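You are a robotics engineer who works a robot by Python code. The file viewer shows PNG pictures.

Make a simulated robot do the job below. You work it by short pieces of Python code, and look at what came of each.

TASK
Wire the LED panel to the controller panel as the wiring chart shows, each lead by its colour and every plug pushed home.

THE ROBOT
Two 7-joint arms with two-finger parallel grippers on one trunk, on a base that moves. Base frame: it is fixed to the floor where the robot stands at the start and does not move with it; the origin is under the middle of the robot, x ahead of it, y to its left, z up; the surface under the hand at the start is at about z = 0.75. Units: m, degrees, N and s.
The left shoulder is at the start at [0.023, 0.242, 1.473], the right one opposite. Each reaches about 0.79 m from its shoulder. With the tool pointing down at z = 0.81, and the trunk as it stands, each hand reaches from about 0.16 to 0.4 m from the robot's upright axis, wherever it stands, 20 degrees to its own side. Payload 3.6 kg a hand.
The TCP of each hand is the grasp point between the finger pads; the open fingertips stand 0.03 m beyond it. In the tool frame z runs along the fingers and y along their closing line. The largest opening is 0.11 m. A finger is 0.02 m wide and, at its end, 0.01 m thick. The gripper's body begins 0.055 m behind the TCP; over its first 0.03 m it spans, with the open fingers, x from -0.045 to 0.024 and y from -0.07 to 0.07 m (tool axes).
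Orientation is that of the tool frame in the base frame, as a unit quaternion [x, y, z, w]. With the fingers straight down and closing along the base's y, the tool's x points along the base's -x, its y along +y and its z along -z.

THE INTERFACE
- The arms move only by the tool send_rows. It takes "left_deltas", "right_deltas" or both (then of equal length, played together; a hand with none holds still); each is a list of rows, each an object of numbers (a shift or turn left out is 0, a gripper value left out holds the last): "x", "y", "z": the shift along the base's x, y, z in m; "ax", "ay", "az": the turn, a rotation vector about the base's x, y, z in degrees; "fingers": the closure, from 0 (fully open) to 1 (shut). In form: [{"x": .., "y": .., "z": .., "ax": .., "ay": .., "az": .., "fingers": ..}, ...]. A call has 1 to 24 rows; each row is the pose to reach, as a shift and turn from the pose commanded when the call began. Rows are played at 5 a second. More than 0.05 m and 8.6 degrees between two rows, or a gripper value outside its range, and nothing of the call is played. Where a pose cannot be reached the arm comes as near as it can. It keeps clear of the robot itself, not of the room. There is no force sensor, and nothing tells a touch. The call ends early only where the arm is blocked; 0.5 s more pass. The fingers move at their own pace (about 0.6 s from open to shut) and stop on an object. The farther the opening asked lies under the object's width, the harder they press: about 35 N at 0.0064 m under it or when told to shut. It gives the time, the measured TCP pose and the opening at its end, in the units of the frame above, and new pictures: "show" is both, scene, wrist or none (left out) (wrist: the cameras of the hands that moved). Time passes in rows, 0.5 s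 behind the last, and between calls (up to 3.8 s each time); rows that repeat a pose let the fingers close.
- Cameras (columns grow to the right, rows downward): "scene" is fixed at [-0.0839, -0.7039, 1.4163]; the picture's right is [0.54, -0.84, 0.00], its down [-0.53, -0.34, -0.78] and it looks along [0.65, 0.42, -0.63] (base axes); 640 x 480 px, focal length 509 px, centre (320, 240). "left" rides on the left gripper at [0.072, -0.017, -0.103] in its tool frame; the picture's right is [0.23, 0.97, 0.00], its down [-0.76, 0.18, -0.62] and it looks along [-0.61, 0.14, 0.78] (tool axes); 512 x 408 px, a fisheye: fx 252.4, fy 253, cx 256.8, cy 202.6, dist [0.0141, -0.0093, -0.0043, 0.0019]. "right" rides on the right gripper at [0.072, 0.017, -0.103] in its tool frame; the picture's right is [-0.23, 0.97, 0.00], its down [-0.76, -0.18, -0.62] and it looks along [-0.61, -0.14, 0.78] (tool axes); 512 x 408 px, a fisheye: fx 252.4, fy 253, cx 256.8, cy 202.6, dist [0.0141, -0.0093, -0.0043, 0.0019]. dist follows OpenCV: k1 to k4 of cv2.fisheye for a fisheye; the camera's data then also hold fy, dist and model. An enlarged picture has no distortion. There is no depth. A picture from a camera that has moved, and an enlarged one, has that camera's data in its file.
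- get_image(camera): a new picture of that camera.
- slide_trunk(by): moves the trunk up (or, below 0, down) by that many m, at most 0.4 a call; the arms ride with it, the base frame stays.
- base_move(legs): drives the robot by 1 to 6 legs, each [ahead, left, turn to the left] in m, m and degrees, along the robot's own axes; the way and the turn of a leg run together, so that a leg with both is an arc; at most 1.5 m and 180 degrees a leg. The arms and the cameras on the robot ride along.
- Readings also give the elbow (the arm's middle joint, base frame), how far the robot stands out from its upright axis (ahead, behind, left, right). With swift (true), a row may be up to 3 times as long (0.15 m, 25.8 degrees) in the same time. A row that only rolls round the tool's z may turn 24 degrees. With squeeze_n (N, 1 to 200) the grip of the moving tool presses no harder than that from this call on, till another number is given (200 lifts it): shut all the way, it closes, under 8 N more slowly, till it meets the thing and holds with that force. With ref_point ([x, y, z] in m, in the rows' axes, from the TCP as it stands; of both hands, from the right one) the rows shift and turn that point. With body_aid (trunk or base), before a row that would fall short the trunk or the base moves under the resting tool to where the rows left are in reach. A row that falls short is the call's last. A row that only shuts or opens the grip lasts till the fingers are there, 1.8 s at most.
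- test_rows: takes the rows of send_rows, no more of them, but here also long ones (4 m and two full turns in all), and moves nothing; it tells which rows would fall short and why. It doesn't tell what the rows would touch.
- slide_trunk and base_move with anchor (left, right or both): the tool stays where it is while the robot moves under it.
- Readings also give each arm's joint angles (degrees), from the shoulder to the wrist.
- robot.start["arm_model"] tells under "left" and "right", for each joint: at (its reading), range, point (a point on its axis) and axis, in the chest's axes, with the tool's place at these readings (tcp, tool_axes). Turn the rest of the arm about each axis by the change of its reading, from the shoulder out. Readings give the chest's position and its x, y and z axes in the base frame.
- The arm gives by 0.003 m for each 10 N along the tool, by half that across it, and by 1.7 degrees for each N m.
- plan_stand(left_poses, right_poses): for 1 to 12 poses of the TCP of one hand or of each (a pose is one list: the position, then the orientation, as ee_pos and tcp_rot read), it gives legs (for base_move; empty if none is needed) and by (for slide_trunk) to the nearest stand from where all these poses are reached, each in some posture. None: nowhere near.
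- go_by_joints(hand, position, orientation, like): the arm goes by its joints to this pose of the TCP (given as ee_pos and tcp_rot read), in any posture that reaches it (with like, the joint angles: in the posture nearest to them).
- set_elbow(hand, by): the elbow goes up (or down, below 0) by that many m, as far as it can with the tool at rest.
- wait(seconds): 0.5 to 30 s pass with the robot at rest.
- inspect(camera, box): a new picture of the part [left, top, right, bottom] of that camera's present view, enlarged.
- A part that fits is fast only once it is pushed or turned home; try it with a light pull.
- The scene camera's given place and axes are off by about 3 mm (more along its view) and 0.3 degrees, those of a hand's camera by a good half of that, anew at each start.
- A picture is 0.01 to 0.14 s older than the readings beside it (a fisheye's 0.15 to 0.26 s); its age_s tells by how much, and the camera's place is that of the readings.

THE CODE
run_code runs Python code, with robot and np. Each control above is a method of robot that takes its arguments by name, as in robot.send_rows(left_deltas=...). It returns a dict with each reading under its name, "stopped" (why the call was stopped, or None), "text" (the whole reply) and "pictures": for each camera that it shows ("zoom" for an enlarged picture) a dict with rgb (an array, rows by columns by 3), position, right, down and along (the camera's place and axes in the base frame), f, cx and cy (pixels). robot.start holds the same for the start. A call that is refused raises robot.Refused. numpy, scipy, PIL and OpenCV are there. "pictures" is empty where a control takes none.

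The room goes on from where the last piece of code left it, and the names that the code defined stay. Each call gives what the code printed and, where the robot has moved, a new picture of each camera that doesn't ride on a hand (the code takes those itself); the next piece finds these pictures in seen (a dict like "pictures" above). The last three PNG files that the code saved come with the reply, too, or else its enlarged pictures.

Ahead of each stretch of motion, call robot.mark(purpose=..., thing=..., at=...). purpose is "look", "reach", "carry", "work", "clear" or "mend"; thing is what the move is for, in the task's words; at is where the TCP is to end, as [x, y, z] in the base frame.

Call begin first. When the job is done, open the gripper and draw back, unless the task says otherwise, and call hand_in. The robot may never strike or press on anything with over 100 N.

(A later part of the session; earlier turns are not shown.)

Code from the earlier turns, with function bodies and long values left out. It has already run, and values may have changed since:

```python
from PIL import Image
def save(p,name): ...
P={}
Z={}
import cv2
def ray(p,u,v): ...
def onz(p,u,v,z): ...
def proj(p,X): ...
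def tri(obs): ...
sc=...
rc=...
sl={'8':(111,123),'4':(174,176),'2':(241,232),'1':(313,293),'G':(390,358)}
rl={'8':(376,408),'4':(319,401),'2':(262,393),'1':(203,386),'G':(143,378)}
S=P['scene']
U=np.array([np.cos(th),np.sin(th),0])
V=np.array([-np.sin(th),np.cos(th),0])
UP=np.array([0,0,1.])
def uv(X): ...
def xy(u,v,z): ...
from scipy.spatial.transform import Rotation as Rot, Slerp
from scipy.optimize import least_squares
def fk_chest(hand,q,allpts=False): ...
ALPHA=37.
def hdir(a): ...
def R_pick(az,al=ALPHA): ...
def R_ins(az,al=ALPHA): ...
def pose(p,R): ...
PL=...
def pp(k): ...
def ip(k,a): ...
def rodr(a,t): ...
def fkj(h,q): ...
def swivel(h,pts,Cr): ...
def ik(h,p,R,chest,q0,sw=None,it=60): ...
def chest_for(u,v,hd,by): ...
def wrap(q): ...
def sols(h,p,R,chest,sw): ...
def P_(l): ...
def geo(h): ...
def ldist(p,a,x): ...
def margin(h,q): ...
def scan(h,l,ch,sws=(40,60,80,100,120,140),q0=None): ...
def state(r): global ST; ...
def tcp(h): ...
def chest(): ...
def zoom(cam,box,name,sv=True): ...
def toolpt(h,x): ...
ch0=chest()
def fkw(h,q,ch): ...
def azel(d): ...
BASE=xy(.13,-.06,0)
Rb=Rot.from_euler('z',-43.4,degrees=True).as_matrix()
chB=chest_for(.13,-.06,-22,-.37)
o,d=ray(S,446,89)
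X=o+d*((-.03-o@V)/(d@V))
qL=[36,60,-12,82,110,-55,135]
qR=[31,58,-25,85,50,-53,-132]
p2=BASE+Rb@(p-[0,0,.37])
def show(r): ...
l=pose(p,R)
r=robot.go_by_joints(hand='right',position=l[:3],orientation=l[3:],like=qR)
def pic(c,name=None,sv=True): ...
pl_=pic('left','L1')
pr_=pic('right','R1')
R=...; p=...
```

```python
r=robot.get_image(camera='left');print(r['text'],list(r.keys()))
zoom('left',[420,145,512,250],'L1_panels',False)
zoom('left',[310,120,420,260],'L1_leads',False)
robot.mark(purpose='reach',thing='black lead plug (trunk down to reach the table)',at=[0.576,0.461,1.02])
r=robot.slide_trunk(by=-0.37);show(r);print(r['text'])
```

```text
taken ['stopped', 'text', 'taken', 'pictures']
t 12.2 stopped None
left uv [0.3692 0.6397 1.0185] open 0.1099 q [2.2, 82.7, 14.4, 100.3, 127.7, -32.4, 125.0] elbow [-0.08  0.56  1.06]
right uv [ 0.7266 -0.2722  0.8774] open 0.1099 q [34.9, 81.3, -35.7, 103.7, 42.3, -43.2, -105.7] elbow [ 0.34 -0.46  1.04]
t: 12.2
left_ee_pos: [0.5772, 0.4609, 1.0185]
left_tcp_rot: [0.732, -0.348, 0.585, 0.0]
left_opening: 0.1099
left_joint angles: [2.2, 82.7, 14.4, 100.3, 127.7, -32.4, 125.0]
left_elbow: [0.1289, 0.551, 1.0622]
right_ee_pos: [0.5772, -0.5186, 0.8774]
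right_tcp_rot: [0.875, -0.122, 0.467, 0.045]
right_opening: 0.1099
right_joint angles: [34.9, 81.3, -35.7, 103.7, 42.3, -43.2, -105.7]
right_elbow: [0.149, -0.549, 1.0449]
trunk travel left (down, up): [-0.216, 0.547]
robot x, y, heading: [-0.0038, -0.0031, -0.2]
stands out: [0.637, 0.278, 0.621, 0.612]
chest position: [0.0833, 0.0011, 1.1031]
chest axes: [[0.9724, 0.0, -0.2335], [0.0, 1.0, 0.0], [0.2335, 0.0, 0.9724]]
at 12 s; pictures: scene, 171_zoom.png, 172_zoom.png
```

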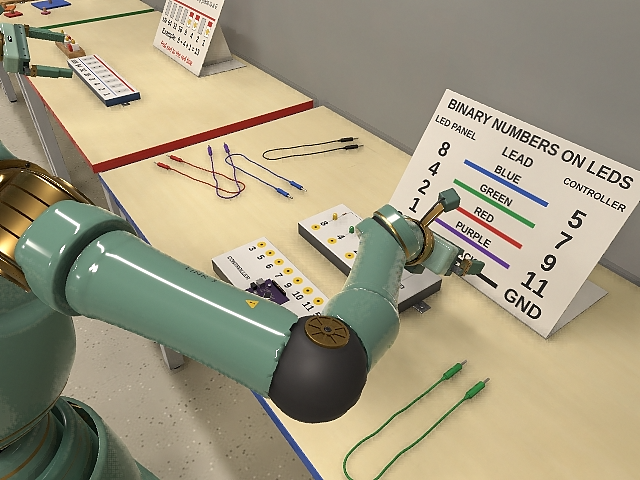

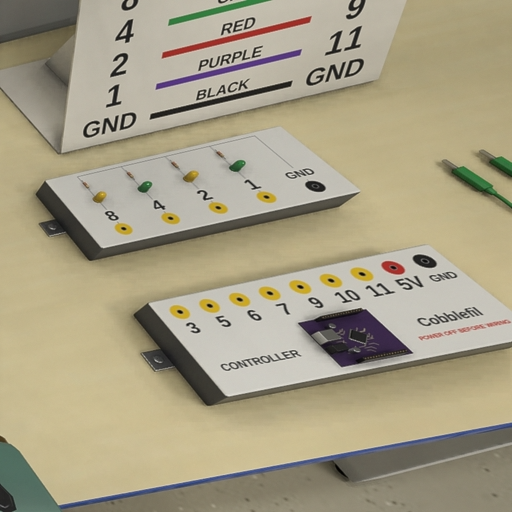

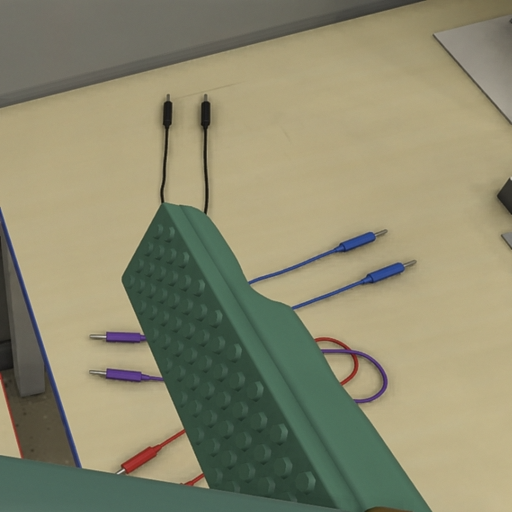

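```python
for px in [(76,300),(73,345),(62,385),(55,398),(90,408),(122,443),(155,478)]:
    o,d=ray(S,*px);t=-(o[:2]@d[:2])/(d[:2]@d[:2]);X=o+t*d;print(px,X,np.hypot(*X[:2]).round(3))
pl_=pic('left','L2');pr_=pic('right','R2')
for p in(pl_,pr_):
    t,R=tcp(p['cam']);print(R.T@(p['position']-t),R.T@p['along'],R.T@p['right'])
```

```text
(76, 300) [ 0.1797 -0.0754  0.8405] 0.195
(73, 345) [ 0.1542 -0.0567  0.7451] 0.164
(62, 385) [ 0.1176 -0.0355  0.6605] 0.123
(55, 398) [ 0.1005 -0.0274  0.6364] 0.104
(90, 408) [ 0.1379 -0.0465  0.5731] 0.145
(122, 443) [ 0.1584 -0.0596  0.431 ] 0.169
(155, 478) [ 0.1842 -0.079   0.2593] 0.2
[ 0.0741 -0.0169 -0.1044] [-0.6055  0.1416  0.7832] [0.2292 0.9734 0.0013]
[ 0.073   0.0179 -0.1033] [-0.6066 -0.141   0.7824] [-0.2267  0.974  -0.0003]
at 12 s; pictures: L2.png, R2.png
```

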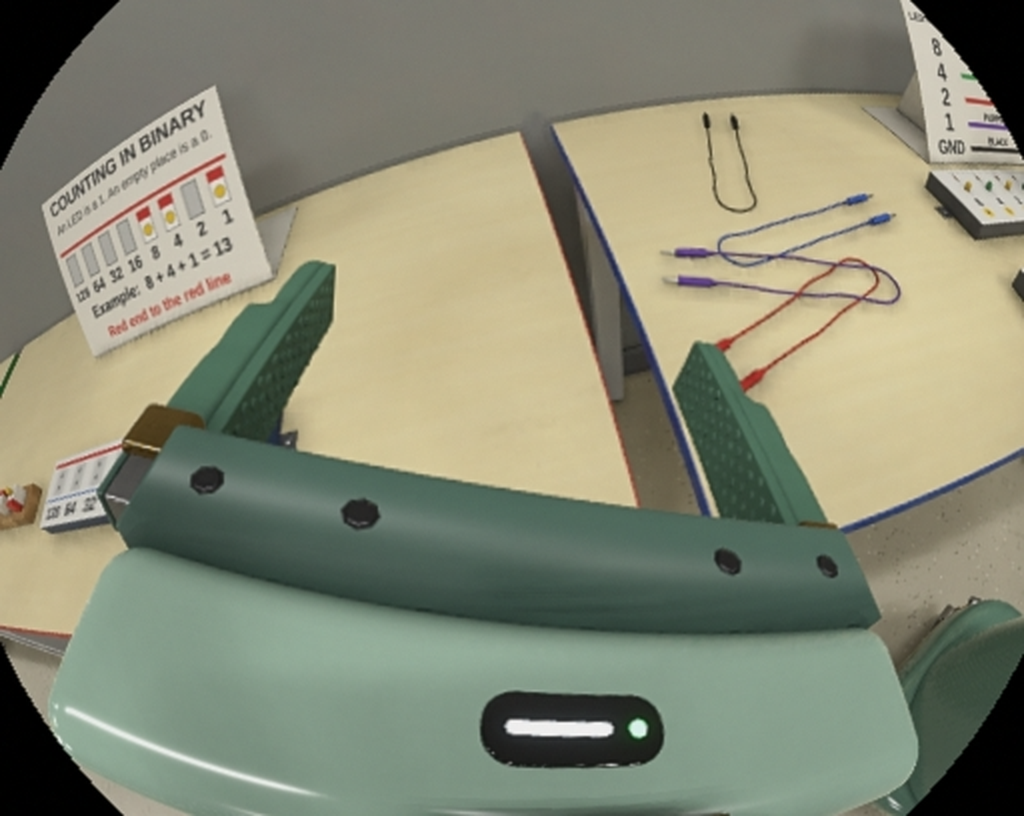

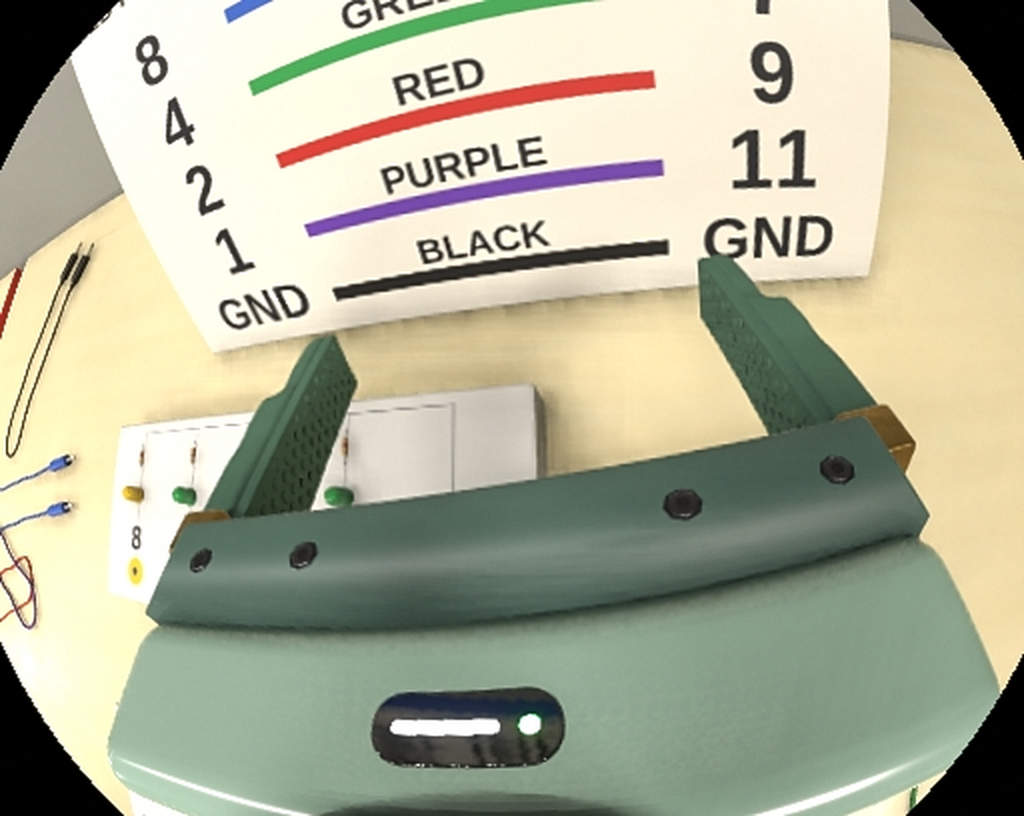

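```python
zoom('left',[320,45,460,205],'L2_leads',False)
tht=np.radians(-43.4);Vm=np.array([[np.sin(tht),-(1-np.cos(tht))],[1-np.cos(tht),np.sin(tht)]])/tht
al=np.linalg.solve(Vm,BASE[:2]);print(al)
robot.mark(purpose='reach',thing='black lead plug (drive to the working stand)',at=[float(a) for a in xy(.838,.152,1.02)])
r=robot.base_move(legs=[[float(al[0]),float(al[1]),-43.4]]);show(r);print(r['text'])
pl_=pic('left','L3')
```

```text
[ 0.1335 -0.0608]
t 14.7 stopped None
left uv [0.8373 0.1469 1.0194] open 0.1099 q [1.7, 82.5, 15.0, 100.5, 127.2, -32.6, 125.3] elbow [0.46 0.4  1.06]
right uv [ 0.4639 -0.7608  0.8759] open 0.1099 q [34.9, 81.2, -35.8, 103.6, 42.2, -43.2, -105.8] elbow [ 0.06 -0.62  1.05]
t: 14.7
left_ee_pos: [0.8332, -0.1688, 1.0194]
left_tcp_rot: [-0.55, 0.595, -0.543, -0.219]
left_opening: 0.1099
left_joint angles: [1.7, 82.5, 15.0, 100.5, 127.2, -32.6, 125.3]
left_elbow: [0.5714, 0.2097, 1.0606]
right_ee_pos: [0.1543, -0.8776, 0.8759]
right_tcp_rot: [0.766, -0.44, 0.416, 0.217]
right_opening: 0.1099
right_joint angles: [34.9, 81.2, -35.8, 103.6, 42.2, -43.2, -105.8]
right_elbow: [-0.1746, -0.6005, 1.046]
trunk travel left (down, up): [-0.216, 0.547]
robot x, y, heading: [0.102, -0.1025, -44.0]
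stands out: [0.636, 0.308, 0.622, 0.611]
chest position: [0.1603, -0.1605, 1.1015]
chest axes: [[0.7004, -0.6746, -0.233], [0.6936, 0.7204, -0.0005], [0.1682, -0.1613, 0.9725]]
at 15 s; pictures: scene, L3.png
```

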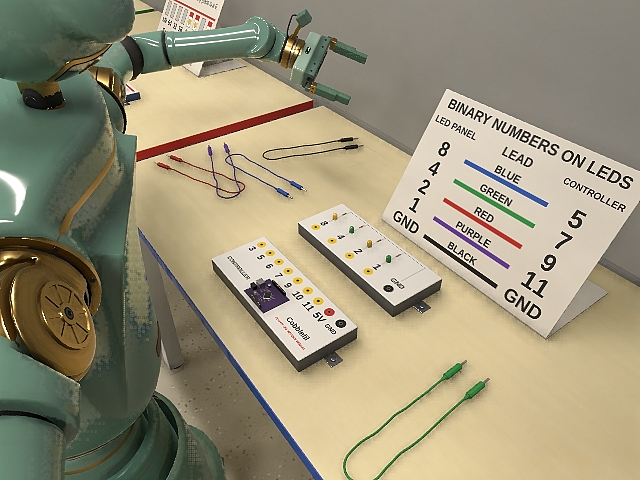

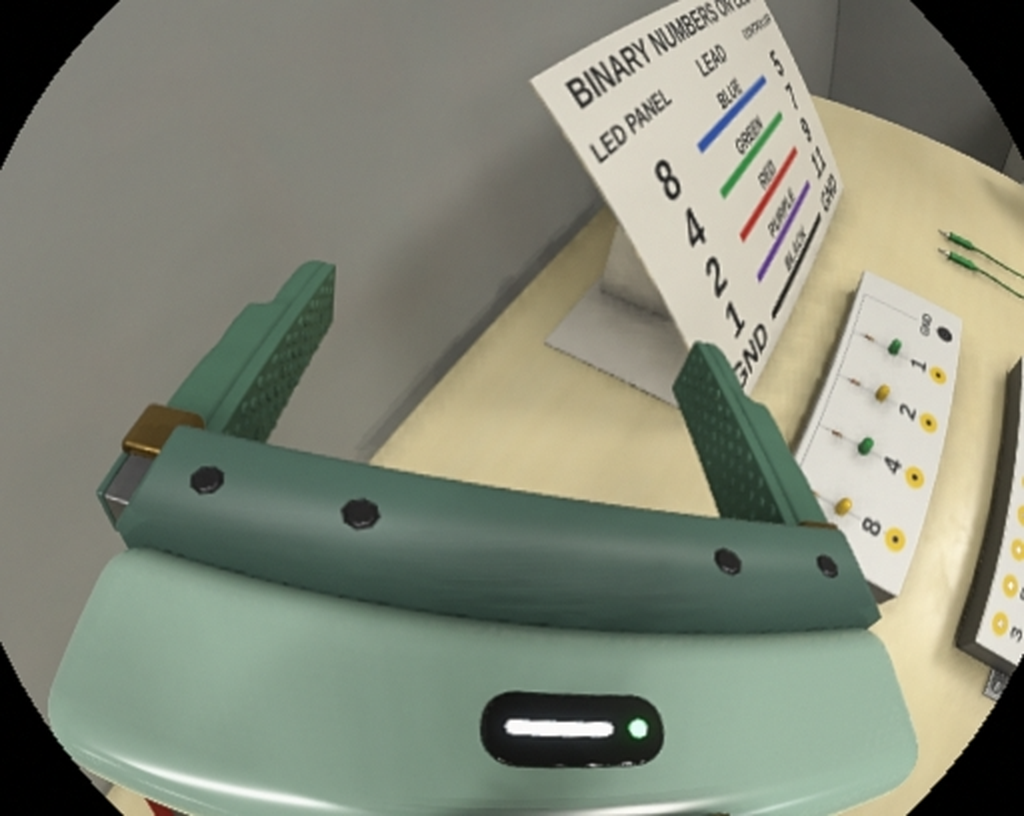

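```python
def projN(p,X):
    X=np.asarray(X,float)-p['position']
    c=np.stack([X@p['right'],X@p['down'],X@p['along']],-1)
    if p.get('model')=='fisheye':
        r=np.hypot(c[...,0],c[...,1]);th=np.arctan2(r,c[...,2]);k=p['dist']
        td=th*(1+k[0]*th**2+k[1]*th**4+k[2]*th**6+k[3]*th**8)
        return np.stack([p['cx']+p['f']*td*c[...,0]/r,p['cy']+p['fy']*td*c[...,1]/r],-1)
    return np.stack([p['cx']+p['f']*c[...,0]/c[...,2],p['cy']+p.get('fy',p['f'])*c[...,1]/c[...,2]],-1)
def warp(p,c,e1,e2,half,res):
    h1,h2=(half,half) if np.isscalar(half) else half
    a=np.arange(-h1,h1+1e-9,res);b=np.arange(-h2,h2+1e-9,res)
    G=c+a[None,:,None]*e1+b[:,None,None]*e2
    q=projN(p,G).astype(np.float32)-PIXOFF
    return cv2.remap(p['rgb'],q[...,0],q[...,1],cv2.INTER_CUBIC),G
PIXOFF=0.5   # continuous pixel coords: pixel i covers [i,i+1]
def ringdet(p,X,kind='y',half=.02):
    im,G=warp(p,X,-V,-U,half,.0002);f=im.astype(float)
    if kind=='y': s=(f[...,0]+f[...,1])/2-f[...,2]; s=s/(f.mean(-1)+30); 
    elif kind=='r': s=(f[...,0]-f[...,1])/(f.mean(-1)+30)
    else: s=1-f.mean(-1)/np.percentile(f.mean(-1),70)
    hi=np.percentile(s,92);lo=np.percentile(s,30);m=(s>(hi*.6+lo*.4 if kind=='y' else (hi+lo)/2)).astype(np.uint8)
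    m=cv2.morphologyEx(m,cv2.MORPH_OPEN,np.ones((9,9),np.uint8))
    cs,_=cv2.findContours(m,cv2.RETR_EXTERNAL,cv2.CHAIN_APPROX_NONE)
    if not cs: return None
    c=max(cs,key=cv2.contourArea)[:,0].astype(float)
    if len(c)<100: return None
    x0=[*c.mean(0),47]
    r=least_squares(lambda x:np.hypot(*(c-x[:2]).T)-x[2],x0,loss='cauchy',f_scale=1.)
    Xc=X+(r.x[0]*.0002-half)*(-V)+(r.x[1]*.0002-half)*(-U)
    return projN(p,Xc),r.x[2]*.2,np.median(np.abs(r.fun))*.2,Xc
SOCK={}
for k in sc: SOCK['C'+k]=tri([(Z['s_ctrl'],*sc[k]),(Z['r_panels'],*rc[k])])[0]
for k in sl: SOCK['L'+k]=tri([(Z['s_led'],*sl[k]),(Z['r_panels'],*rl[k])])[0]
for k in SOCK: SOCK[k][2]=.777
def kind(k): return 'k' if k[1]=='G' else 'r' if k=='C5V' else 'y'
zoom('left',[425,150,500,290],'L3_led',False)
for k,X in SOCK.items():
    c=projN(S,X);zoom('scene',[c[0]-53,c[1]-40,c[0]+53,c[1]+40],'S_'+k,False)
for n in ['s_ctrl','s_led','s_leads','s_black','s_green']: Z[n]['cam']='scene'
for n in ['r_panels','r_leads','r_green']: Z[n]['cam']='right'
Z['l_leads']['cam']='left';P['left']['cam']='left';Z['L0']=P['left']
OBS=[]
def addsock(name,view,keys=None,verbose=True):
    p=Z[name];H,W=p['rgb'].shape[:2];o=[]
    for k in keys or SOCK:
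        X=SOCK[k];c=projN(p,X)
        if not(8<c[0]<W-8 and 8<c[1]<H-8): continue
        d=ringdet(p,X,kind(k))
        if d and 8.3<d[1]<10.5 and d[2]<.35:
            OBS.append((name,view,k,d[0]));o.append((k,round(d[1],2),round(d[2],2),(uv(d[3]-X)[:2]*1000).round(1).tolist()))
        elif d: o.append((k,'rej',round(d[1],2),round(d[2],2)))
    if verbose: print(name,str(o).replace('np.float64',''))
for k in SOCK: addsock('S_'+k,'S',[k])
addsock('r_panels','R0');addsock('L0','L0');addsock('L1_panels','L1');addsock('L3_led','L3')
Image.fromarray(np.hstack([warp(Z[n],SOCK['L4'],-V,-U,.02,.0001)[0] for n in['S_L4','r_panels','L3_led']])).save('a.png')
Image.fromarray(Z['L2_leads']['rgb']).save('b.png');Image.fromarray(Z['S_LG']['rgb']).save('c.png')
```

```text
S_C3 [('C3', (8.78), (0.05), [-2.4, -4.1])]
S_C5 [('C5', (8.75), (0.06), [-2.0, -2.9])]
S_C6 [('C6', (8.8), (0.05), [-1.5, -2.2])]
S_C7 [('C7', (8.84), (0.05), [-2.0, -2.0])]
S_C9 [('C9', (8.81), (0.06), [-1.3, -0.9])]
S_C10 [('C10', (8.82), (0.04), [-1.0, -0.6])]
S_C11 [('C11', (8.83), (0.05), [-0.6, 0.1])]
S_C5V [('C5V', (8.88), (0.05), [-0.4, 0.6])]
S_CG [('CG', (8.97), (0.05), [-0.5, 0.5])]
S_L8 [('L8', (8.69), (0.07), [-4.9, -4.9])]
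S_L4 [('L4', (8.77), (0.05), [-4.0, -2.7])]
S_L2 [('L2', (8.8), (0.05), [-3.0, -1.8])]
S_L1 [('L1', (8.8), (0.06), [-2.5, -0.8])]
S_LG [('LG', (8.96), (0.06), [-1.5, -0.3])]
r_panels [('C3', (8.82), (0.05), [-0.1, -0.3]), ('C5', (8.78), (0.05), [0.4, 0.2]), ('C6', (8.81), (0.04), [0.8, 0.2]), ('C7', (8.84), (0.04), [0.3, -0.2]), ('C9', (8.83), (0.05), [0.9, 0.2]), ('C10', (8.82), (0.05), [1.1, -0.2]), ('C11', (8.82), (0.05), [1.6, -0.1]), ('C5V', (8.9), (0.04), [1.7, -0.2]), ('CG', (9.13), (0.04), [1.5, -0.9]), ('L8', (8.76), (0.05), [0.0, -0.8]), ('L4', (8.8), (0.05), [0.8, 0.0]), ('L2', (8.79), (0.05), [1.7, -0.3]), ('L1', (8.79), (0.05), [2.1, -0.5]), ('LG', (9.11), (0.05), [3.0, -1.1])]
L0 [('C3', (8.53), (0.05), [3.4, -2.3]), ('C5', (8.62), (0.07), [3.8, -1.5]), ('C6', (8.64), (0.09), [4.0, -1.2]), ('C7', (8.64), (0.08), [3.4, -1.3]), ('C9', (8.7), (0.08), [3.9, -0.5]), ('C10', (8.66), (0.12), [3.8, -0.4]), ('C11', (8.82), (0.13), [4.3, 0.3]), ('C5V', (8.95), (0.2), [4.2, 0.6]), ('CG', 'rej', (13.68), (2.64)), ('L8', (8.74), (0.1), [2.6, -3.2]), ('L4', (8.75), (0.16), [3.1, -1.7]), ('L2', (8.99), (0.21), [3.6, -1.2]), ('L1', (8.98), (0.31), [3.8, -0.5]), ('LG', (8.88), (0.23), [4.5, -0.1])]
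L1_panels [('C3', (8.64), (0.05), [-2.8, -5.7]), ('C5', (8.62), (0.05), [-2.4, -4.8]), ('C6', (8.64), (0.05), [-2.0, -4.3]), ('C7', (8.66), (0.07), [-2.5, -4.4]), ('C9', (8.65), (0.06), [-1.8, -3.5]), ('C10', (8.64), (0.06), [-1.7, -3.4]), ('C11', (8.63), (0.06), [-1.2, -2.9]), ('C5V', (8.62), (0.06), [-1.2, -2.6]), ('CG', (8.87), (0.06), [-1.2, -2.8]), ('L8', (8.62), (0.06), [-4.5, -5.9]), ('L4', (8.62), (0.05), [-3.8, -4.2]), ('L2', (8.66), (0.05), [-2.9, -3.7]), ('L1', (8.64), (0.05), [-2.6, -3.0]), ('LG', (8.83), (0.08), [-1.7, -2.7])]
L3_led [('L8', (8.81), (0.06), [-7.5, -1.8]), ('L4', (8.82), (0.04), [-6.8, -0.6]), ('L2', (8.8), (0.05), [-6.0, -0.8]), ('L1', (8.78), (0.05), [-5.6, -0.7]), ('LG', (9.05), (0.05), [-4.7, -1.0])]
at 15 s; pictures: a.png, b.png, c.png
```

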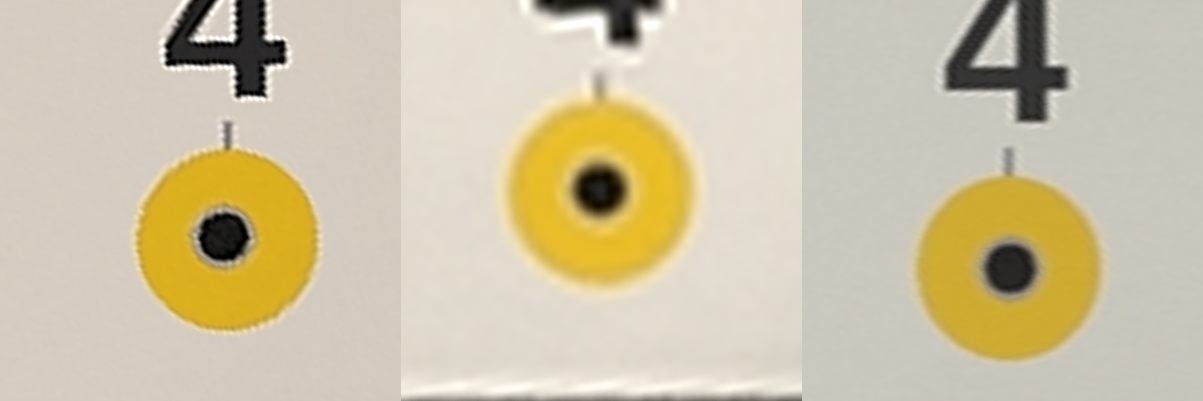

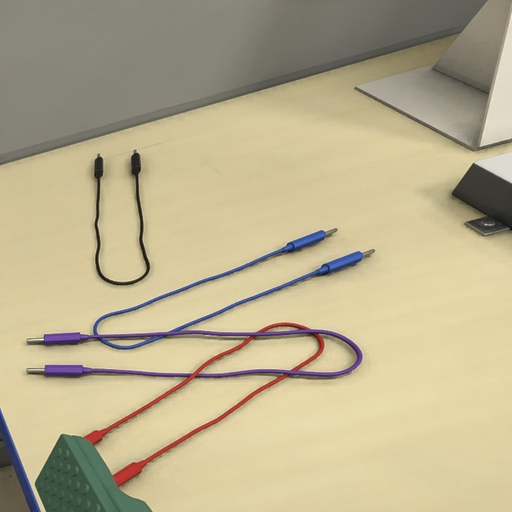

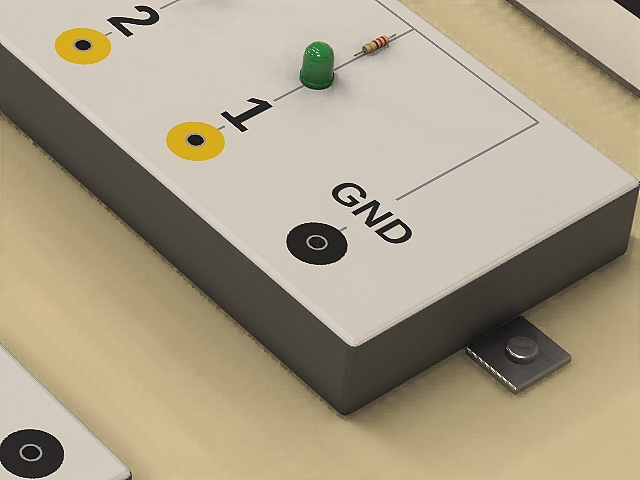

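```python
TIPOBS=[('s_leads','S','red1',(33.5,211.5)),('s_leads','S','red2',(81.5,185.5)),('s_leads','S','blu1',(556,347)),('s_leads','S','blu2',(607,318)),('s_leads','S','pur1',(240.5,146)),('s_leads','S','pur2',(298.5,137.5)),
('s_black','S','blk1',(606,190)),('s_black','S','blk2',(579,151)),('s_green','S','grn1',(486.5,55)),('s_green','S','grn2',(566.5,119)),
('r_leads','R0','red1',(440,176)),('r_leads','R0','red2',(416,220)),('r_leads','R0','blu1',(21,307)),('r_leads','R0','blu2',(14,338)),('r_leads','R0','pur1',(321,312)),('r_leads','R0','pur2',(287,338)),
('r_green','R0','grn1',(372,494)),('r_green','R0','grn2',(346,492)),('l_leads','L0','red1',(471,258)),('l_leads','L0','red2',(455,295)),
('L1_leads','L1','blk1',(206,95)),('L1_leads','L1','blk2',(168.5,95)),('L1_leads','L1','blu2',(386,232)),('L1_leads','L1','blu1',(415,262.5)),('L1_leads','L1','pur2',(90,337)),('L1_leads','L1','pur1',(90,372)),
('L2_leads','L2','blk1',(135.5,150)),('L2_leads','L2','blk2',(99,154)),('L2_leads','L2','blu2',(337,230)),('L2_leads','L2','blu1',(374.5,251)),('L2_leads','L2','pur2',(27,342)),('L2_leads','L2','pur1',(27,372))]
TIP={k:xy(u,v,.753)+hdir(a)*.033 for k,(u,v,a) in PL.items() if not k.endswith('d')}
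CAL={c:np.zeros(6) for c in('scene','left','right')};VN={}
def corr(p,view=None,cal=None,vn=None):
    c=(cal or CAL)[p['cam']].copy()
    n=(vn if vn is not None else VN).get(view,np.zeros(6))
    A=np.array([p['right'],p['down'],p['along']]).T;A=Rot.from_matrix(A).as_matrix()
    q=dict(p);q['position']=p['position']+A@c[:3]+n[:3]
    A2=Rot.from_rotvec(n[3:]).as_matrix()@A@Rot.from_rotvec(c[3:]).as_matrix()
    q['right'],q['down'],q['along']=A2.T
    return q
def bundle(sp=.0007,sr=.1,verbose=True):
    global ZP,ZT
    sk=list(SOCK);tk=list(TIP);views=sorted({o[1] for o in OBS+TIPOBS}-{'S'});cams=['scene','left','right']
    x0=np.r_[np.concatenate([CAL[c] for c in cams]),np.concatenate([VN.get(v,np.zeros(6)) for v in views]),np.concatenate([SOCK[k][:2] for k in sk]),np.concatenate([TIP[k][:2] for k in tk]),SOCK['C5'][2],TIP['red1'][2]]
    names={(o[0],o[1]) for o in OBS+TIPOBS}
    def un(x):
        cal={c:x[6*i:6*i+6] for i,c in enumerate(cams)};j=18
        vn={v:x[j+6*i:j+6*i+6] for i,v in enumerate(views)};j+=6*len(views)
        so={k:np.r_[x[j+2*i:j+2*i+2],x[-2]] for i,k in enumerate(sk)};j+=2*len(sk)
        ti={k:np.r_[x[j+2*i:j+2*i+2],x[-1]] for i,k in enumerate(tk)}
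        return cal,vn,so,ti
    def f(x):
        cal,vn,so,ti=un(x);C={};Cv={}
        for n,v in names:
            if v not in Cv: Cv[v]=corr(Z[n],v,cal,vn)
            C[n]={**Z[n],**{k:Cv[v][k] for k in('position','right','down','along')}}
        r=[]
        for O,D,s in((OBS,so,.00015),(TIPOBS,ti,.0008)):
            for n,v,k,px in O:
                p=C[n];dist=np.linalg.norm(D[k]-p['position']);sig=np.hypot(s*p['f']/dist,.15)
                r.append((projN(p,D[k])-px)/sig)
        for c in cams:
            a=1 if c=='scene' else .6
            r.append(cal[c]/np.r_[.003*a,.003*a,.005*a,[np.radians(.3*a)]*3])
        for v in views: r.append(vn[v]/np.r_[[sp]*3,[np.radians(sr)]*3])
        return np.concatenate(r)
    R=least_squares(f,x0,x_scale=.001,method='lm');cal,vn,so,ti=un(R.x)
    CAL.update(cal);VN.update(vn);SOCK.update(so);TIP.update(ti);ZP,ZT=R.x[-2:]
    cov=np.linalg.inv(R.jac.T@R.jac);sd=np.sqrt(np.diag(cov))
    if verbose:
        print('chi2/n',(R.fun**2).mean().round(2),'zp',ZP.round(4),sd[-2].round(4),'zt',ZT.round(4),sd[-1].round(4))
        for i,c in enumerate(cams): print(c,(cal[c][:3]*1000).round(1),np.degrees(cal[c][3:]).round(2),'sd',(sd[6*i:6*i+3]*1000).round(1))
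        for v in views: print(v,(vn[v][:3]*1000).round(1),np.degrees(vn[v][3:]).round(2))
    return R
R_=bundle()
for k in SOCK: print(k,uv(SOCK[k]))
for k in TIP: print(k,uv(TIP[k]))
```

```text
chi2/n 0.18 zp 0.7825 0.0018 zt 0.7549 0.0018
scene [ 0.4 -2.5  1.7] [ 0.23 -0.07 -0.09] sd [1.6 1.5 1.8]
left [ 0.3 -1.3  1.2] [ 0.11 -0.13 -0.13] sd [0.8 0.8 1.7]
right [ 1.5 -0.6  3.8] [ 0.05 -0.05 -0.1 ] sd [1.  1.1 1.7]
L0 [-0.  -0.1  0.2] [-0.07  0.04  0.05]
L1 [-0.5  0.4 -0.1] [-0.02  0.01 -0.08]
L2 [ 0.7 -0.   0.2] [ 0.05 -0.01  0.07]
L3 [-0.3 -0.6 -0.2] [ 0.02 -0.01  0.  ]
R0 [ 0.1  0.2 -0.2] [-0.03  0.02  0.01]
C3 [0.5393 0.0162 0.7825]
C5 [ 0.5395 -0.0157  0.7825]
C6 [ 0.5397 -0.0477  0.7825]
C7 [ 0.5399 -0.0794  0.7825]
C9 [ 0.5401 -0.1114  0.7825]
C10 [ 0.5403 -0.1433  0.7825]
C11 [ 0.5406 -0.1752  0.7825]
C5V [ 0.5408 -0.2071  0.7825]
CG [ 0.541  -0.239   0.7825]
L8 [0.6589 0.0011 0.7825]
L4 [ 0.6593 -0.0548  0.7825]
L2 [ 0.6597 -0.1106  0.7825]
L1 [ 0.6601 -0.1664  0.7825]
LG [ 0.6605 -0.2223  0.7825]
red1 [0.4994 0.497  0.7549]
red2 [0.5407 0.5127 0.7549]
pur1 [0.6544 0.5002 0.7549]
pur2 [0.6945 0.488  0.7549]
blu1 [0.6996 0.1521 0.7549]
blu2 [0.7429 0.1595 0.7549]
blk1 [0.9958 0.254  0.7549]
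blk2 [1.0113 0.2953 0.7549]
grn1 [ 0.6734 -0.4001  0.7549]
grn2 [ 0.676  -0.4435  0.7549]
at 15 s; pictures: none, as the robot has not moved
```

```python
from scipy.interpolate import PchipInterpolator
CMD={h:tcp(h) for h in('left','right')};FING={'left':0.,'right':0.}
def dense(way,n=60):
    # way: list of (p,R); smooth curve through the points
    ps=np.array([w[0] for w in way]);Rs=Rot.from_matrix([w[1] for w in way])
    seg=np.maximum(np.linalg.norm(np.diff(ps,axis=0),axis=1)/.045,np.degrees((Rs[1:]*Rs[:-1].inv()).magnitude())/8.)+1e-3
    s=np.r_[0,np.cumsum(seg)];t=np.linspace(0,s[-1],n*len(way))
    pp_=PchipInterpolator(s,ps)(t) if len(way)>2 else ps[0]+(ps[1]-ps[0])*(t/s[-1])[:,None]
    return pp_,Slerp(s,Rs)(t)
def timed(way,vp=.045,vr=8.,e0=2.,e1=2.5,nmin=2):
    ps,Rs=dense(way)
    d=np.maximum(np.linalg.norm(np.diff(ps,axis=0),axis=1)/vp,np.degrees((Rs[1:]*Rs[:-1].inv()).magnitude())/vr)
    s=np.r_[0,np.cumsum(d+1e-9)];n=nmin
    while True:
        i=np.arange(n)+.5;v=np.minimum(1,np.minimum((i+.25)/e0,(n-i+.1)/e1))
        if v.sum()>=s[-1]: break
        n+=1
    t=np.cumsum(v)/v.sum()*s[-1];t[-1]=s[-1]
    P2=np.stack([np.interp(t,s,ps[:,k]) for k in range(3)],1);R2=Slerp(s,Rs)(np.minimum(t,s[-1])).as_matrix()
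    return [(P2[k],R2[k]) for k in range(n)]
def mkrows(h,poses,fing=None,start=None):
    p0,R0=start or CMD[h];rows=[]
    for i,(p,R) in enumerate(poses):
        d=p-p0;a=np.degrees(Rot.from_matrix(R@R0.T).as_rotvec())
        row=dict(zip(['x','y','z','ax','ay','az'],[float(x) for x in np.r_[d,a]]))
        if fing is not None:
            f=fing if np.isscalar(fing) else fing[i]
            if f is not None: row['fingers']=float(f)
        rows.append(row)
    return rows
def test(h,poses):
    k=max(1,int(np.ceil(len(poses)/24)));ps=poses[::-1][::k][::-1]
    r=robot.test_rows(**{h+'_deltas':mkrows(h,ps)});return r['text']
LOG=[]
def play(h,poses,fing=None,quiet=False,**kw):
    n=len(poses);k=int(np.ceil(n/24));cuts=[round(n*i/k) for i in range(k+1)]
    for a,b in zip(cuts[:-1],cuts[1:]):
        f=fing if fing is None or np.isscalar(fing) else fing[a:b]
        r=robot.send_rows(**{h+'_deltas':mkrows(h,poses[a:b],f)},**kw);state(r)
        CMD[h]=poses[b-1];p,R=tcp(h)
        err=uv(p-CMD[h][0])*1000;ea=np.degrees(Rot.from_matrix(R@CMD[h][1].T).as_rotvec())
        LOG.append((h,CMD[h],(p,R),dict(ST)))
        if not quiet or r['stopped']: print(f"t {r['t']} stop {r['stopped']} uv {uv(p)} err(mm) {err.round(1)} rot {uv(ea).round(2)} open {r[h+'_opening']} q {r[h+'_joint angles']} elbow {uv(np.array(r[h+'_elbow'])).round(2)}")
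        if r['stopped'] or np.abs(err).max()>12: print(r['text']);raise RuntimeError('stopped')
    return r
def simq(h,poses,sw=None):
    q=np.array(ST[h+'_joint angles']);ch=chest();out=[]
    sw=sw if sw is not None else swivel(h,fkj(h,q)[2],ch[1])
    for p,R in poses:
        q,e,el,s=ik(h,p,R,ch,q,sw);out.append(q.round(0))
    return np.array(out)
LP=.016
def grasp_pose(T,az,back=.0395,upo=.0208,al=ALPHA):
    return T-hdir(az)*(LP+back)+UP*upo,R_pick(az,al)
def mark(pur,thing,p): robot.mark(purpose=pur,thing=thing,at=[round(float(a),4) for a in p])
g=grasp_pose(TIP['blk1'],-22.4);pre=(g[0]+UP*.045-hdir(-22.4)*.012,g[1])
path=timed([CMD['left'],pre],vp=.04)
print(len(path),test('left',path+[g]));print(simq('left',path+[g])[::2]);print(swivel('left',fkj('left',ST['left_joint angles'])[2],chest()[1]))
```

```text
9 every row is in reach
[[  2.  82.  14. 100. 125. -32. 128.]
 [ 11.  79.   2.  93. 116. -31. 139.]
 [ 24.  75. -14.  84. 108. -31. 151.]
 [ 39.  71. -29.  70. 105. -33. 158.]
 [ 46.  68. -37.  62. 106. -34. 159.]]
82.43928481039367
at 15 s; pictures: scene
```

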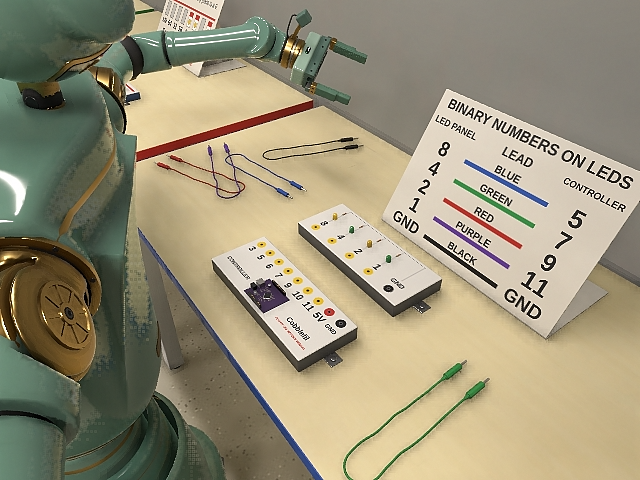

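```python
FOPEN=0.71
mark('reach','black lead, first plug',g[0])
r=play('left',path,FOPEN)
def zoomat(cam,X,half,name,sv=True):
    p=pic(cam,None,False) if cam!='scene' else S
    if cam!='scene': p=dict(p);p['cam']=cam
    else: p={**S,'cam':'scene'}
    c=projN(corr(p),X);hy=half if cam!='scene' else half*.75
    W,H=(512,408) if cam!='scene' else (640,480)
    c[0]=np.clip(c[0],half,W-half);c[1]=np.clip(c[1],hy,H-hy)
    return zoom(cam,[c[0]-half,c[1]-hy,c[0]+half,c[1]+hy],name,sv)
pic('left','L4')
zoomat('left',toolpt('left',[0,0,.02]),45,'L4_f',False)
zoomat('left',TIP['blk1']-hdir(-22)*.03,45,'L4_plug',False)
Image.fromarray(np.hstack([Z['L4_f']['rgb'],Z['L4_plug']['rgb']])).save('a.png')
zoomat('scene',TIP['blk1']-hdir(-22)*.04+UP*.03,53,'S4')
print(pic('right',None,False)['position'])
```

```text
t 17.0 stop None uv [0.9348 0.2791 0.8207] err(mm) [ 1.4 -0.6 -0. ] rot [0.06 0.39 0.01] open 0.032 q [42.9, 64.8, -28.8, 60.6, 102.6, -37.8, 160.2] elbow [0.51 0.34 0.98]
[ 0.1126 -0.8505  0.9936]
at 17 s; pictures: scene, L4.png, a.png, S4.png
```

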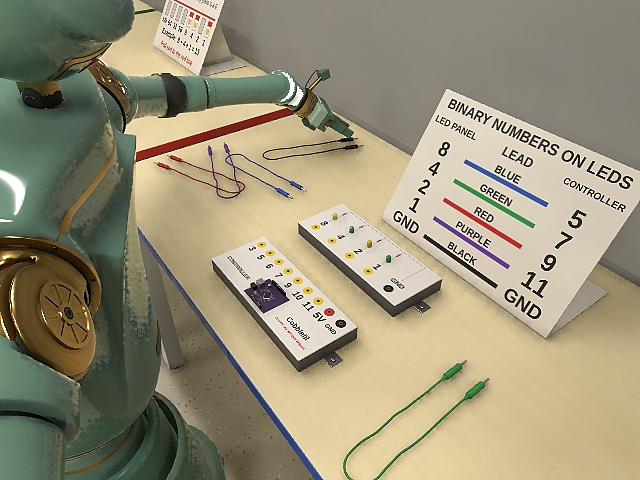

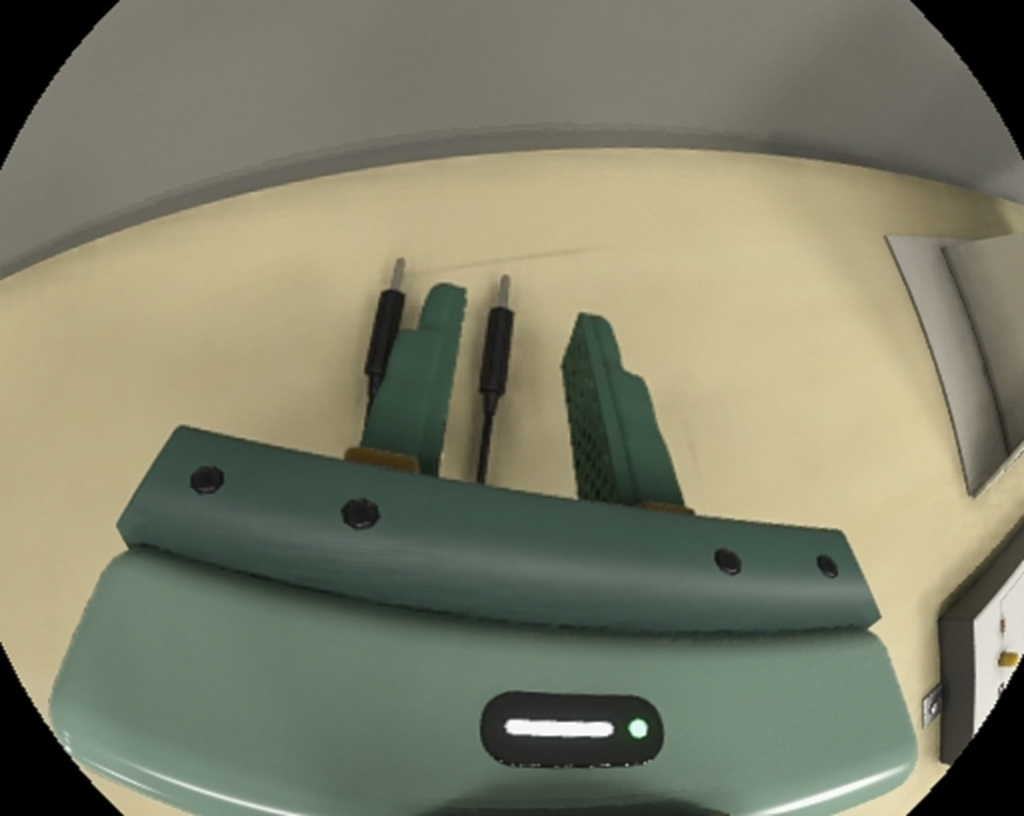

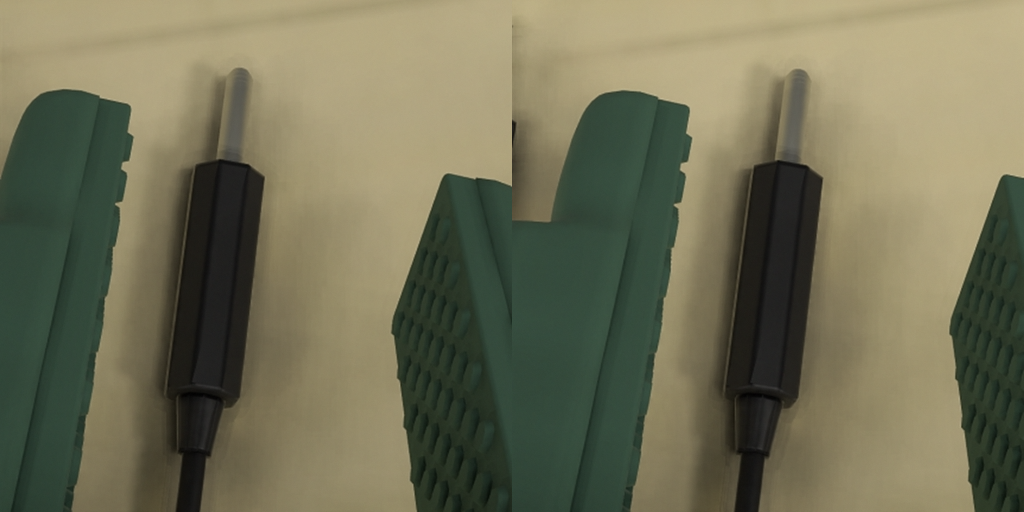

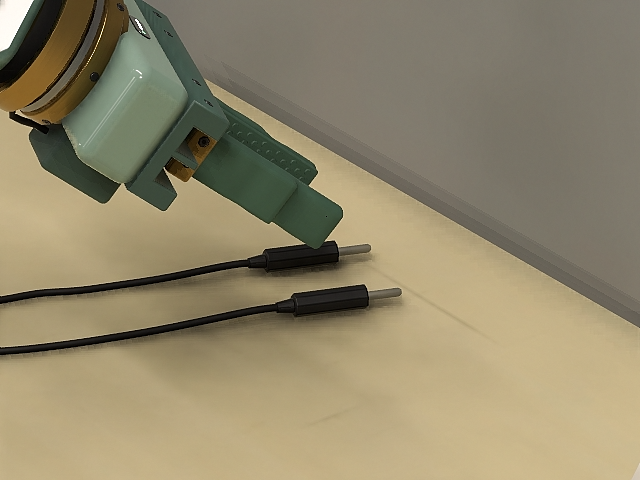

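```python
def mount(h):
    s=1 if h=='left' else -1
    al=np.array([-.6068,s*.1413,.7822]);al/=np.linalg.norm(al)
    ri=np.cross([0,0,1.],al);ri/=np.linalg.norm(ri);ri*=np.sign(ri[1]);dn=np.cross(al,ri)
    return np.array([.0724,-s*.0169,-.1032]),np.array([ri,dn,al]).T
print(mount('left'),mount('right'))
def tool_of(p):
    # tool pose that goes with the picture's stated camera pose
    c,A=mount(p['cam']);Aw=Rot.from_matrix(np.array([p['right'],p['down'],p['along']]).T).as_matrix()
    R=Aw@A.T;return p['position']-R@c,R
def in_tool(p,cal=None):
    # the picture's camera, in the tool frame
    c,A=mount(p['cam']);q=dict(p);q['position']=c;q['right'],q['down'],q['along']=A.T
    return corr(q,None,cal,{})
# finger corners: (picture, side, corner, px)
FOBS=[('f0_left-1',-1,'A',(317.5,183)),('f0_left-1',-1,'B',(317.5,331)),('f0_left1',1,'A',(240,169)),('f0_left1',1,'B',(173,298.5)),
('L4_f',-1,'A',(131.5,105)),('L4_f',1,'A',(445,174.5)),('L4_f',1,'B',(392,320)),
('f0_right-1',-1,'A',(264,133)),('f0_right-1',-1,'B',(334,266)),('f0_right1',1,'A',(208,144)),('f0_right1',1,'B',(207,296))]
TIPOBS+=[('L4_plug','L4','blk1',(286,69))]
PAD=np.array([.01,.03,.001])
def bundle(sp=.0006,sr=.08,verbose=True):
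    global ZP,ZT,PAD
    sk=list(SOCK);tk=list(TIP);views=sorted({o[1] for o in OBS+TIPOBS}-{'S'});cams=['scene','left','right']
    x0=np.r_[np.concatenate([CAL[c] for c in cams]),np.concatenate([VN.get(v,np.zeros(6)) for v in views]),np.concatenate([SOCK[k][:2] for k in sk]),np.concatenate([TIP[k][:2] for k in tk]),PAD,SOCK['C5'][2],TIP['red1'][2]]
    names={(o[0],o[1]) for o in OBS+TIPOBS}
    def un(x):
        cal={c:x[6*i:6*i+6] for i,c in enumerate(cams)};j=18
        vn={v:x[j+6*i:j+6*i+6] for i,v in enumerate(views)};j+=6*len(views)
        so={k:np.r_[x[j+2*i:j+2*i+2],x[-2]] for i,k in enumerate(sk)};j+=2*len(sk)
        ti={k:np.r_[x[j+2*i:j+2*i+2],x[-1]] for i,k in enumerate(tk)}
        return cal,vn,so,ti
    def f(x):
        cal,vn,so,ti=un(x);C={};Cv={};pad=x[-5:-2]
        for n,v in names:
            if v not in Cv: Cv[v]=corr(Z[n],v,cal,vn)
            C[n]={**Z[n],**{k:Cv[v][k] for k in('position','right','down','along')}}
        r=[];Ct={}
        for n,s,c,px in FOBS:
            h=Z[n]['cam']
            if h not in Ct: Ct[h]=in_tool(Z[n],cal)
            p={**Z[n],**{k:Ct[h][k] for k in('position','right','down','along')}}
            X=np.array([pad[0]*(1 if c=='A' else -1),s*(Z[n]['open'][h]/2+pad[2]),pad[1]])
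            r.append((projN(p,X)-px)/2.)
        for O,D,s in((OBS,so,.0001),(TIPOBS,ti,.0005)):
            for n,v,k,px in O:
                p=C[n];dist=np.linalg.norm(D[k]-p['position']);sig=np.hypot(s*p['f']/dist,.15 if O is OBS else .5)
                r.append((projN(p,D[k])-px)/sig)
        for c in cams:
            a=1 if c=='scene' else .55
            r.append(cal[c]/np.r_[.003*a,.003*a,.005*a,[np.radians(.3*a)]*3])
        for v in views: r.append(vn[v]/np.r_[[sp]*3,[np.radians(sr)]*3])
        r.append((pad-[.01,.0295,.001])/[.001,.0015,.001])
        return np.concatenate(r)
    R=least_squares(f,x0,x_scale=.001,method='lm');cal,vn,so,ti=un(R.x)
    CAL.update(cal);VN.update(vn);SOCK.update(so);TIP.update(ti);ZP,ZT=R.x[-2:];PAD=R.x[-5:-2]
    cov=np.linalg.inv(R.jac.T@R.jac);sd=np.sqrt(np.diag(cov))
    if verbose:
        print('chi2/n',(R.fun**2).mean().round(2),'zp',ZP.round(4),sd[-2].round(4),'zt',ZT.round(4),sd[-1].round(4),'pad',PAD,sd[-5:-2],'fres',R.fun[:2*len(FOBS)].round(1))
        for i,c in enumerate(cams): print(c,(cal[c][:3]*1000).round(1),np.degrees(cal[c][3:]).round(2),'sd',(sd[6*i:6*i+3]*1000).round(1))
        for v in views: print(v,(vn[v][:3]*1000).round(1),np.degrees(vn[v][3:]).round(2),end='; ')
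    return R
R_=bundle();print()
pc=corr(Z['L4_plug'],'L4')
for n,px in dict(tip=(286,69),front=(278,165),bl=(726-512,385),br=(799-512,395),fl=(751-512,172),fr=(823-512,180),back=(247,398),relief=(240,452)).items():
    print(n,uv(onz(pc,*px,ZT)))
print('tool from camera',uv(tool_of(Z['L4_plug'])[0]),'cmd',uv(CMD['left'][0]),'read',uv(tcp('left')[0]))
im,_=warp(pc,TIP['blk1']-hdir(-22.4)*.03,-np.cross(UP,hdir(-22.4)),-hdir(-22.4),(.03,.04),.0001);Image.fromarray(im).save('a.png')
```

```text
(array([ 0.0724, -0.0169, -0.1032]), array([[ 0.2268, -0.7618, -0.6068],
       [ 0.9739,  0.1774,  0.1413],
       [-0.    , -0.623 ,  0.7822]])) (array([ 0.0724,  0.0169, -0.1032]), array([[-0.2268, -0.7618, -0.6068],
       [ 0.9739, -0.1774, -0.1413],
       [-0.    , -0.623 ,  0.7822]]))
chi2/n 0.23 zp 0.7818 0.0009 zt 0.7543 0.0009 pad [0.0096 0.0301 0.0007] [0.0001 0.0006 0.0002] fres [ 0.  -0.   0.1  0.1  0.8 -0.4 -0.6 -0.7 -0.1  0.8 -0.6 -0.3  0.1  0.3 -0.6 -0.3 -0.3 -0.4  0.4  0.3 -0.1  0.3]
scene [ 1.8 -1.7 -0.4] [ 0.24 -0.06 -0.1 ] sd [1.1 1.1 1.2]
left [-0.4 -1.8  1.4] [ 0.12 -0.14 -0.15] sd [0.2 0.4 0.7]
right [-0.4 -0.6  3.2] [ 0.03 -0.09 -0.07] sd [0.3 0.5 0.6]
L0 [-0.1  0.1  0.5] [-0.06  0.01  0.05]; L1 [-0.7  0.4  0.2] [-0.03  0.02 -0.1 ]; L2 [ 0.5 -0.1  0.1] [ 0.05 -0.01  0.04]; L3 [-0.2 -1.  -0.4] [ 0.   -0.03 -0.  ]; L4 [-0.3 -0.1 -0.1] [-0.    0.02 -0.01]; R0 [ 0.7  0.7 -0.5] [-0.01 -0.01  0.06]; 
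tip [0.9978 0.2538 0.7543]
front [0.9829 0.2587 0.7543]
bl [0.9522 0.2757 0.7543]
br [0.9487 0.2659 0.7543]
fl [0.9828 0.2647 0.7543]
fr [0.9798 0.2544 0.7543]
back [0.9494 0.2716 0.7543]
relief [0.9421 0.2743 0.7543]
tool from camera [0.9343 0.2784 0.8209] cmd [0.9334 0.2798 0.8207] read [0.9348 0.2791 0.8207]
at 17 s; pictures: a.png
```

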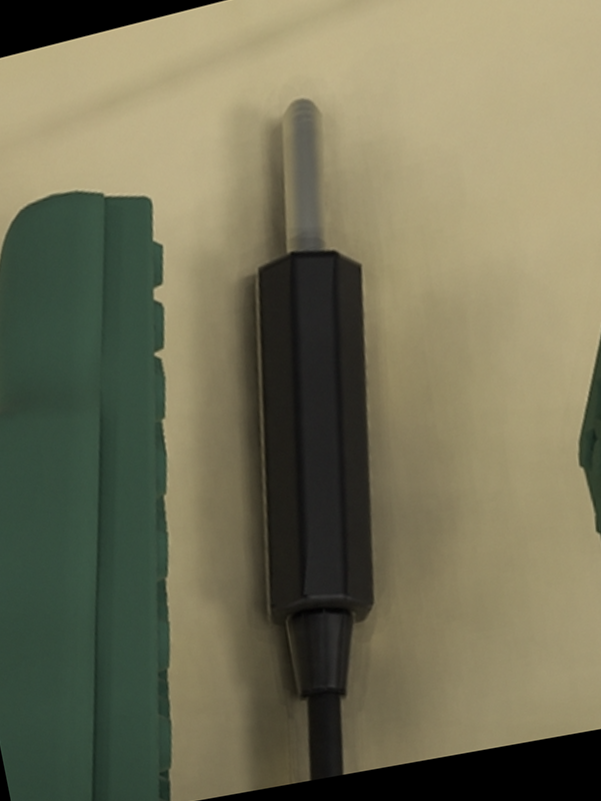

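```python
def true_tool(name,view=None):
    p,R=tool_of(Z[name]);n=VN.get(view,np.zeros(6))
    Rn=Rot.from_rotvec(n[3:]).as_matrix();c=Z[name]['position']
    return c+n[:3]+Rn@(p-c),Rn@R
def to_cmd(h,target,cur):
    # commanded pose that brings the true pose from cur to target
    return CMD[h][0]+target[0]-cur[0],target[1]@cur[1].T@CMD[h][1]
T=onz(pc,286,69,ZT);az=-20.2
g=grasp_pose(T,az,back=.0397,upo=.0213);cur=true_tool('L4_plug','L4');gc=to_cmd('left',g,cur)
print(uv(g[0]),uv(gc[0]))
path=timed([CMD['left'],(gc[0]+UP*.012-hdir(az)*.002,gc[1]),gc],vp=.016,e0=1.5,e1=3)
print(len(path))
r=play('left',path)
zoomat('left',toolpt('left',[0,0,.025]),45,'L5_f')
zoomat('scene',T-hdir(az)*.04+UP*.01,53,'S5')
print(uv(tool_of(Z['L5_f'])[0]),pic('right',None,False)['position'])
```

```text
[0.9455 0.273  0.7756] [0.9448 0.2745 0.7755]
5
t 18.3 stop None uv [0.9457 0.2744 0.7767] err(mm) [ 0.9 -0.1  1.2] rot [ 0.   -0.02 -0.05] open 0.032 q [44.7, 57.3, -28.2, 51.3, 101.2, -34.5, 152.8] elbow [0.52 0.32 0.96]
[0.9447 0.2737 0.7758] [ 0.1124 -0.8504  0.9937]
at 18 s; pictures: scene, L5_f.png, S5.png
```

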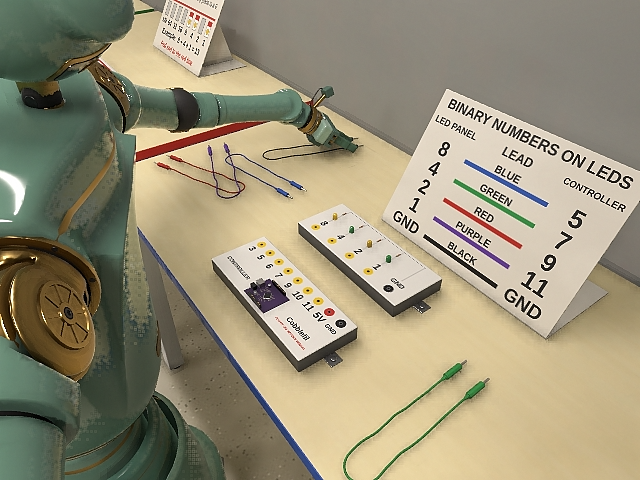

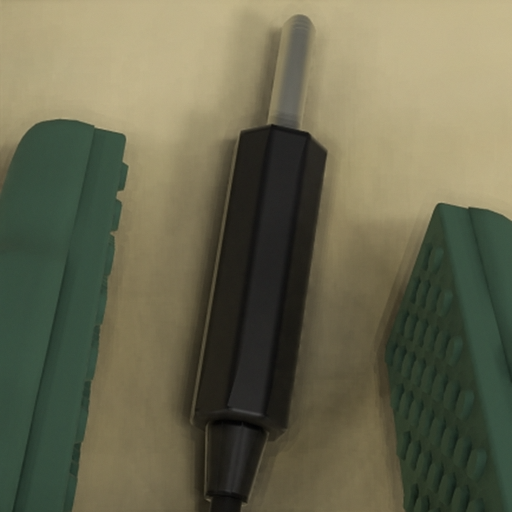

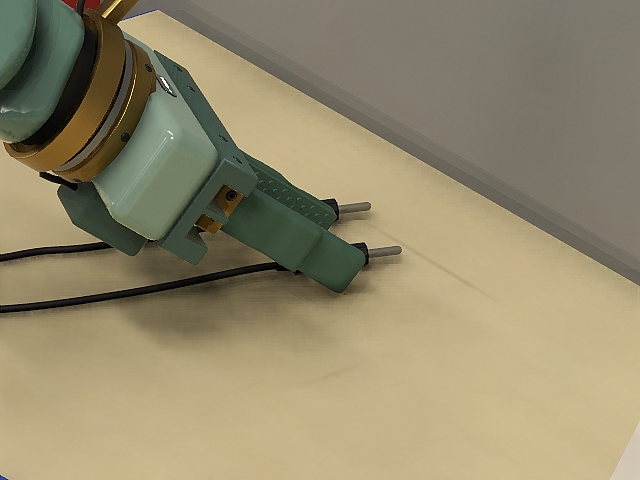

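```python
p4=corr(Z['L4_plug']);p5=corr(Z['L5_f'])
for z in(.752,.754,.756,.758):
    print(z,np.linalg.norm(onz(p4,286,69,z)-onz(p4,239.5,453,z)).round(5),np.linalg.norm(onz(p5,300.5,15,z)-onz(p5,227,498,z)).round(5))
t,R=tool_of(Z['L5_f']);ps=corr(Z['S5']);im=cv2.resize(ps['rgb'][150:330,240:480],None,fx=4,fy=4,interpolation=cv2.INTER_CUBIC)
def dot(im,q,col=(255,0,0),r=3): cv2.circle(im,(int(round(q[0])),int(round(q[1]))),r,col,-1)
for y in(.016,.026):
    for x in(-.01,.01): dot(im,(projN(ps,t+R@[x,y,.03])-[240,150])*4)
dot(im,(projN(ps,onz(p5,300.5,15,ZT))-[240,150])*4,(0,0,255))
Image.fromarray(im).save('a.png')
print('tip in tool',R.T@(onz(p5,300.5,15,ZT)-t))
r=play('left',[CMD['left']],1.0)
zoomat('left',toolpt('left',[0.006,0,.03]),45,'L6_f')
```

```text
0.752 0.0603 0.05987
0.754 0.05966 0.05903
0.756 0.05902 0.05819
0.758 0.05838 0.05735
tip in tool [0.0162 0.0007 0.0575]
t 18.9 stop None uv [0.9445 0.2739 0.7758] err(mm) [-0.3 -0.6  0.3] rot [ 0.   -0.12 -0.04] open 0.0091 q [44.5, 57.3, -28.0, 51.4, 101.3, -34.3, 152.7] elbow [0.52 0.32 0.96]
at 19 s; pictures: scene, a.png, L6_f.png
```

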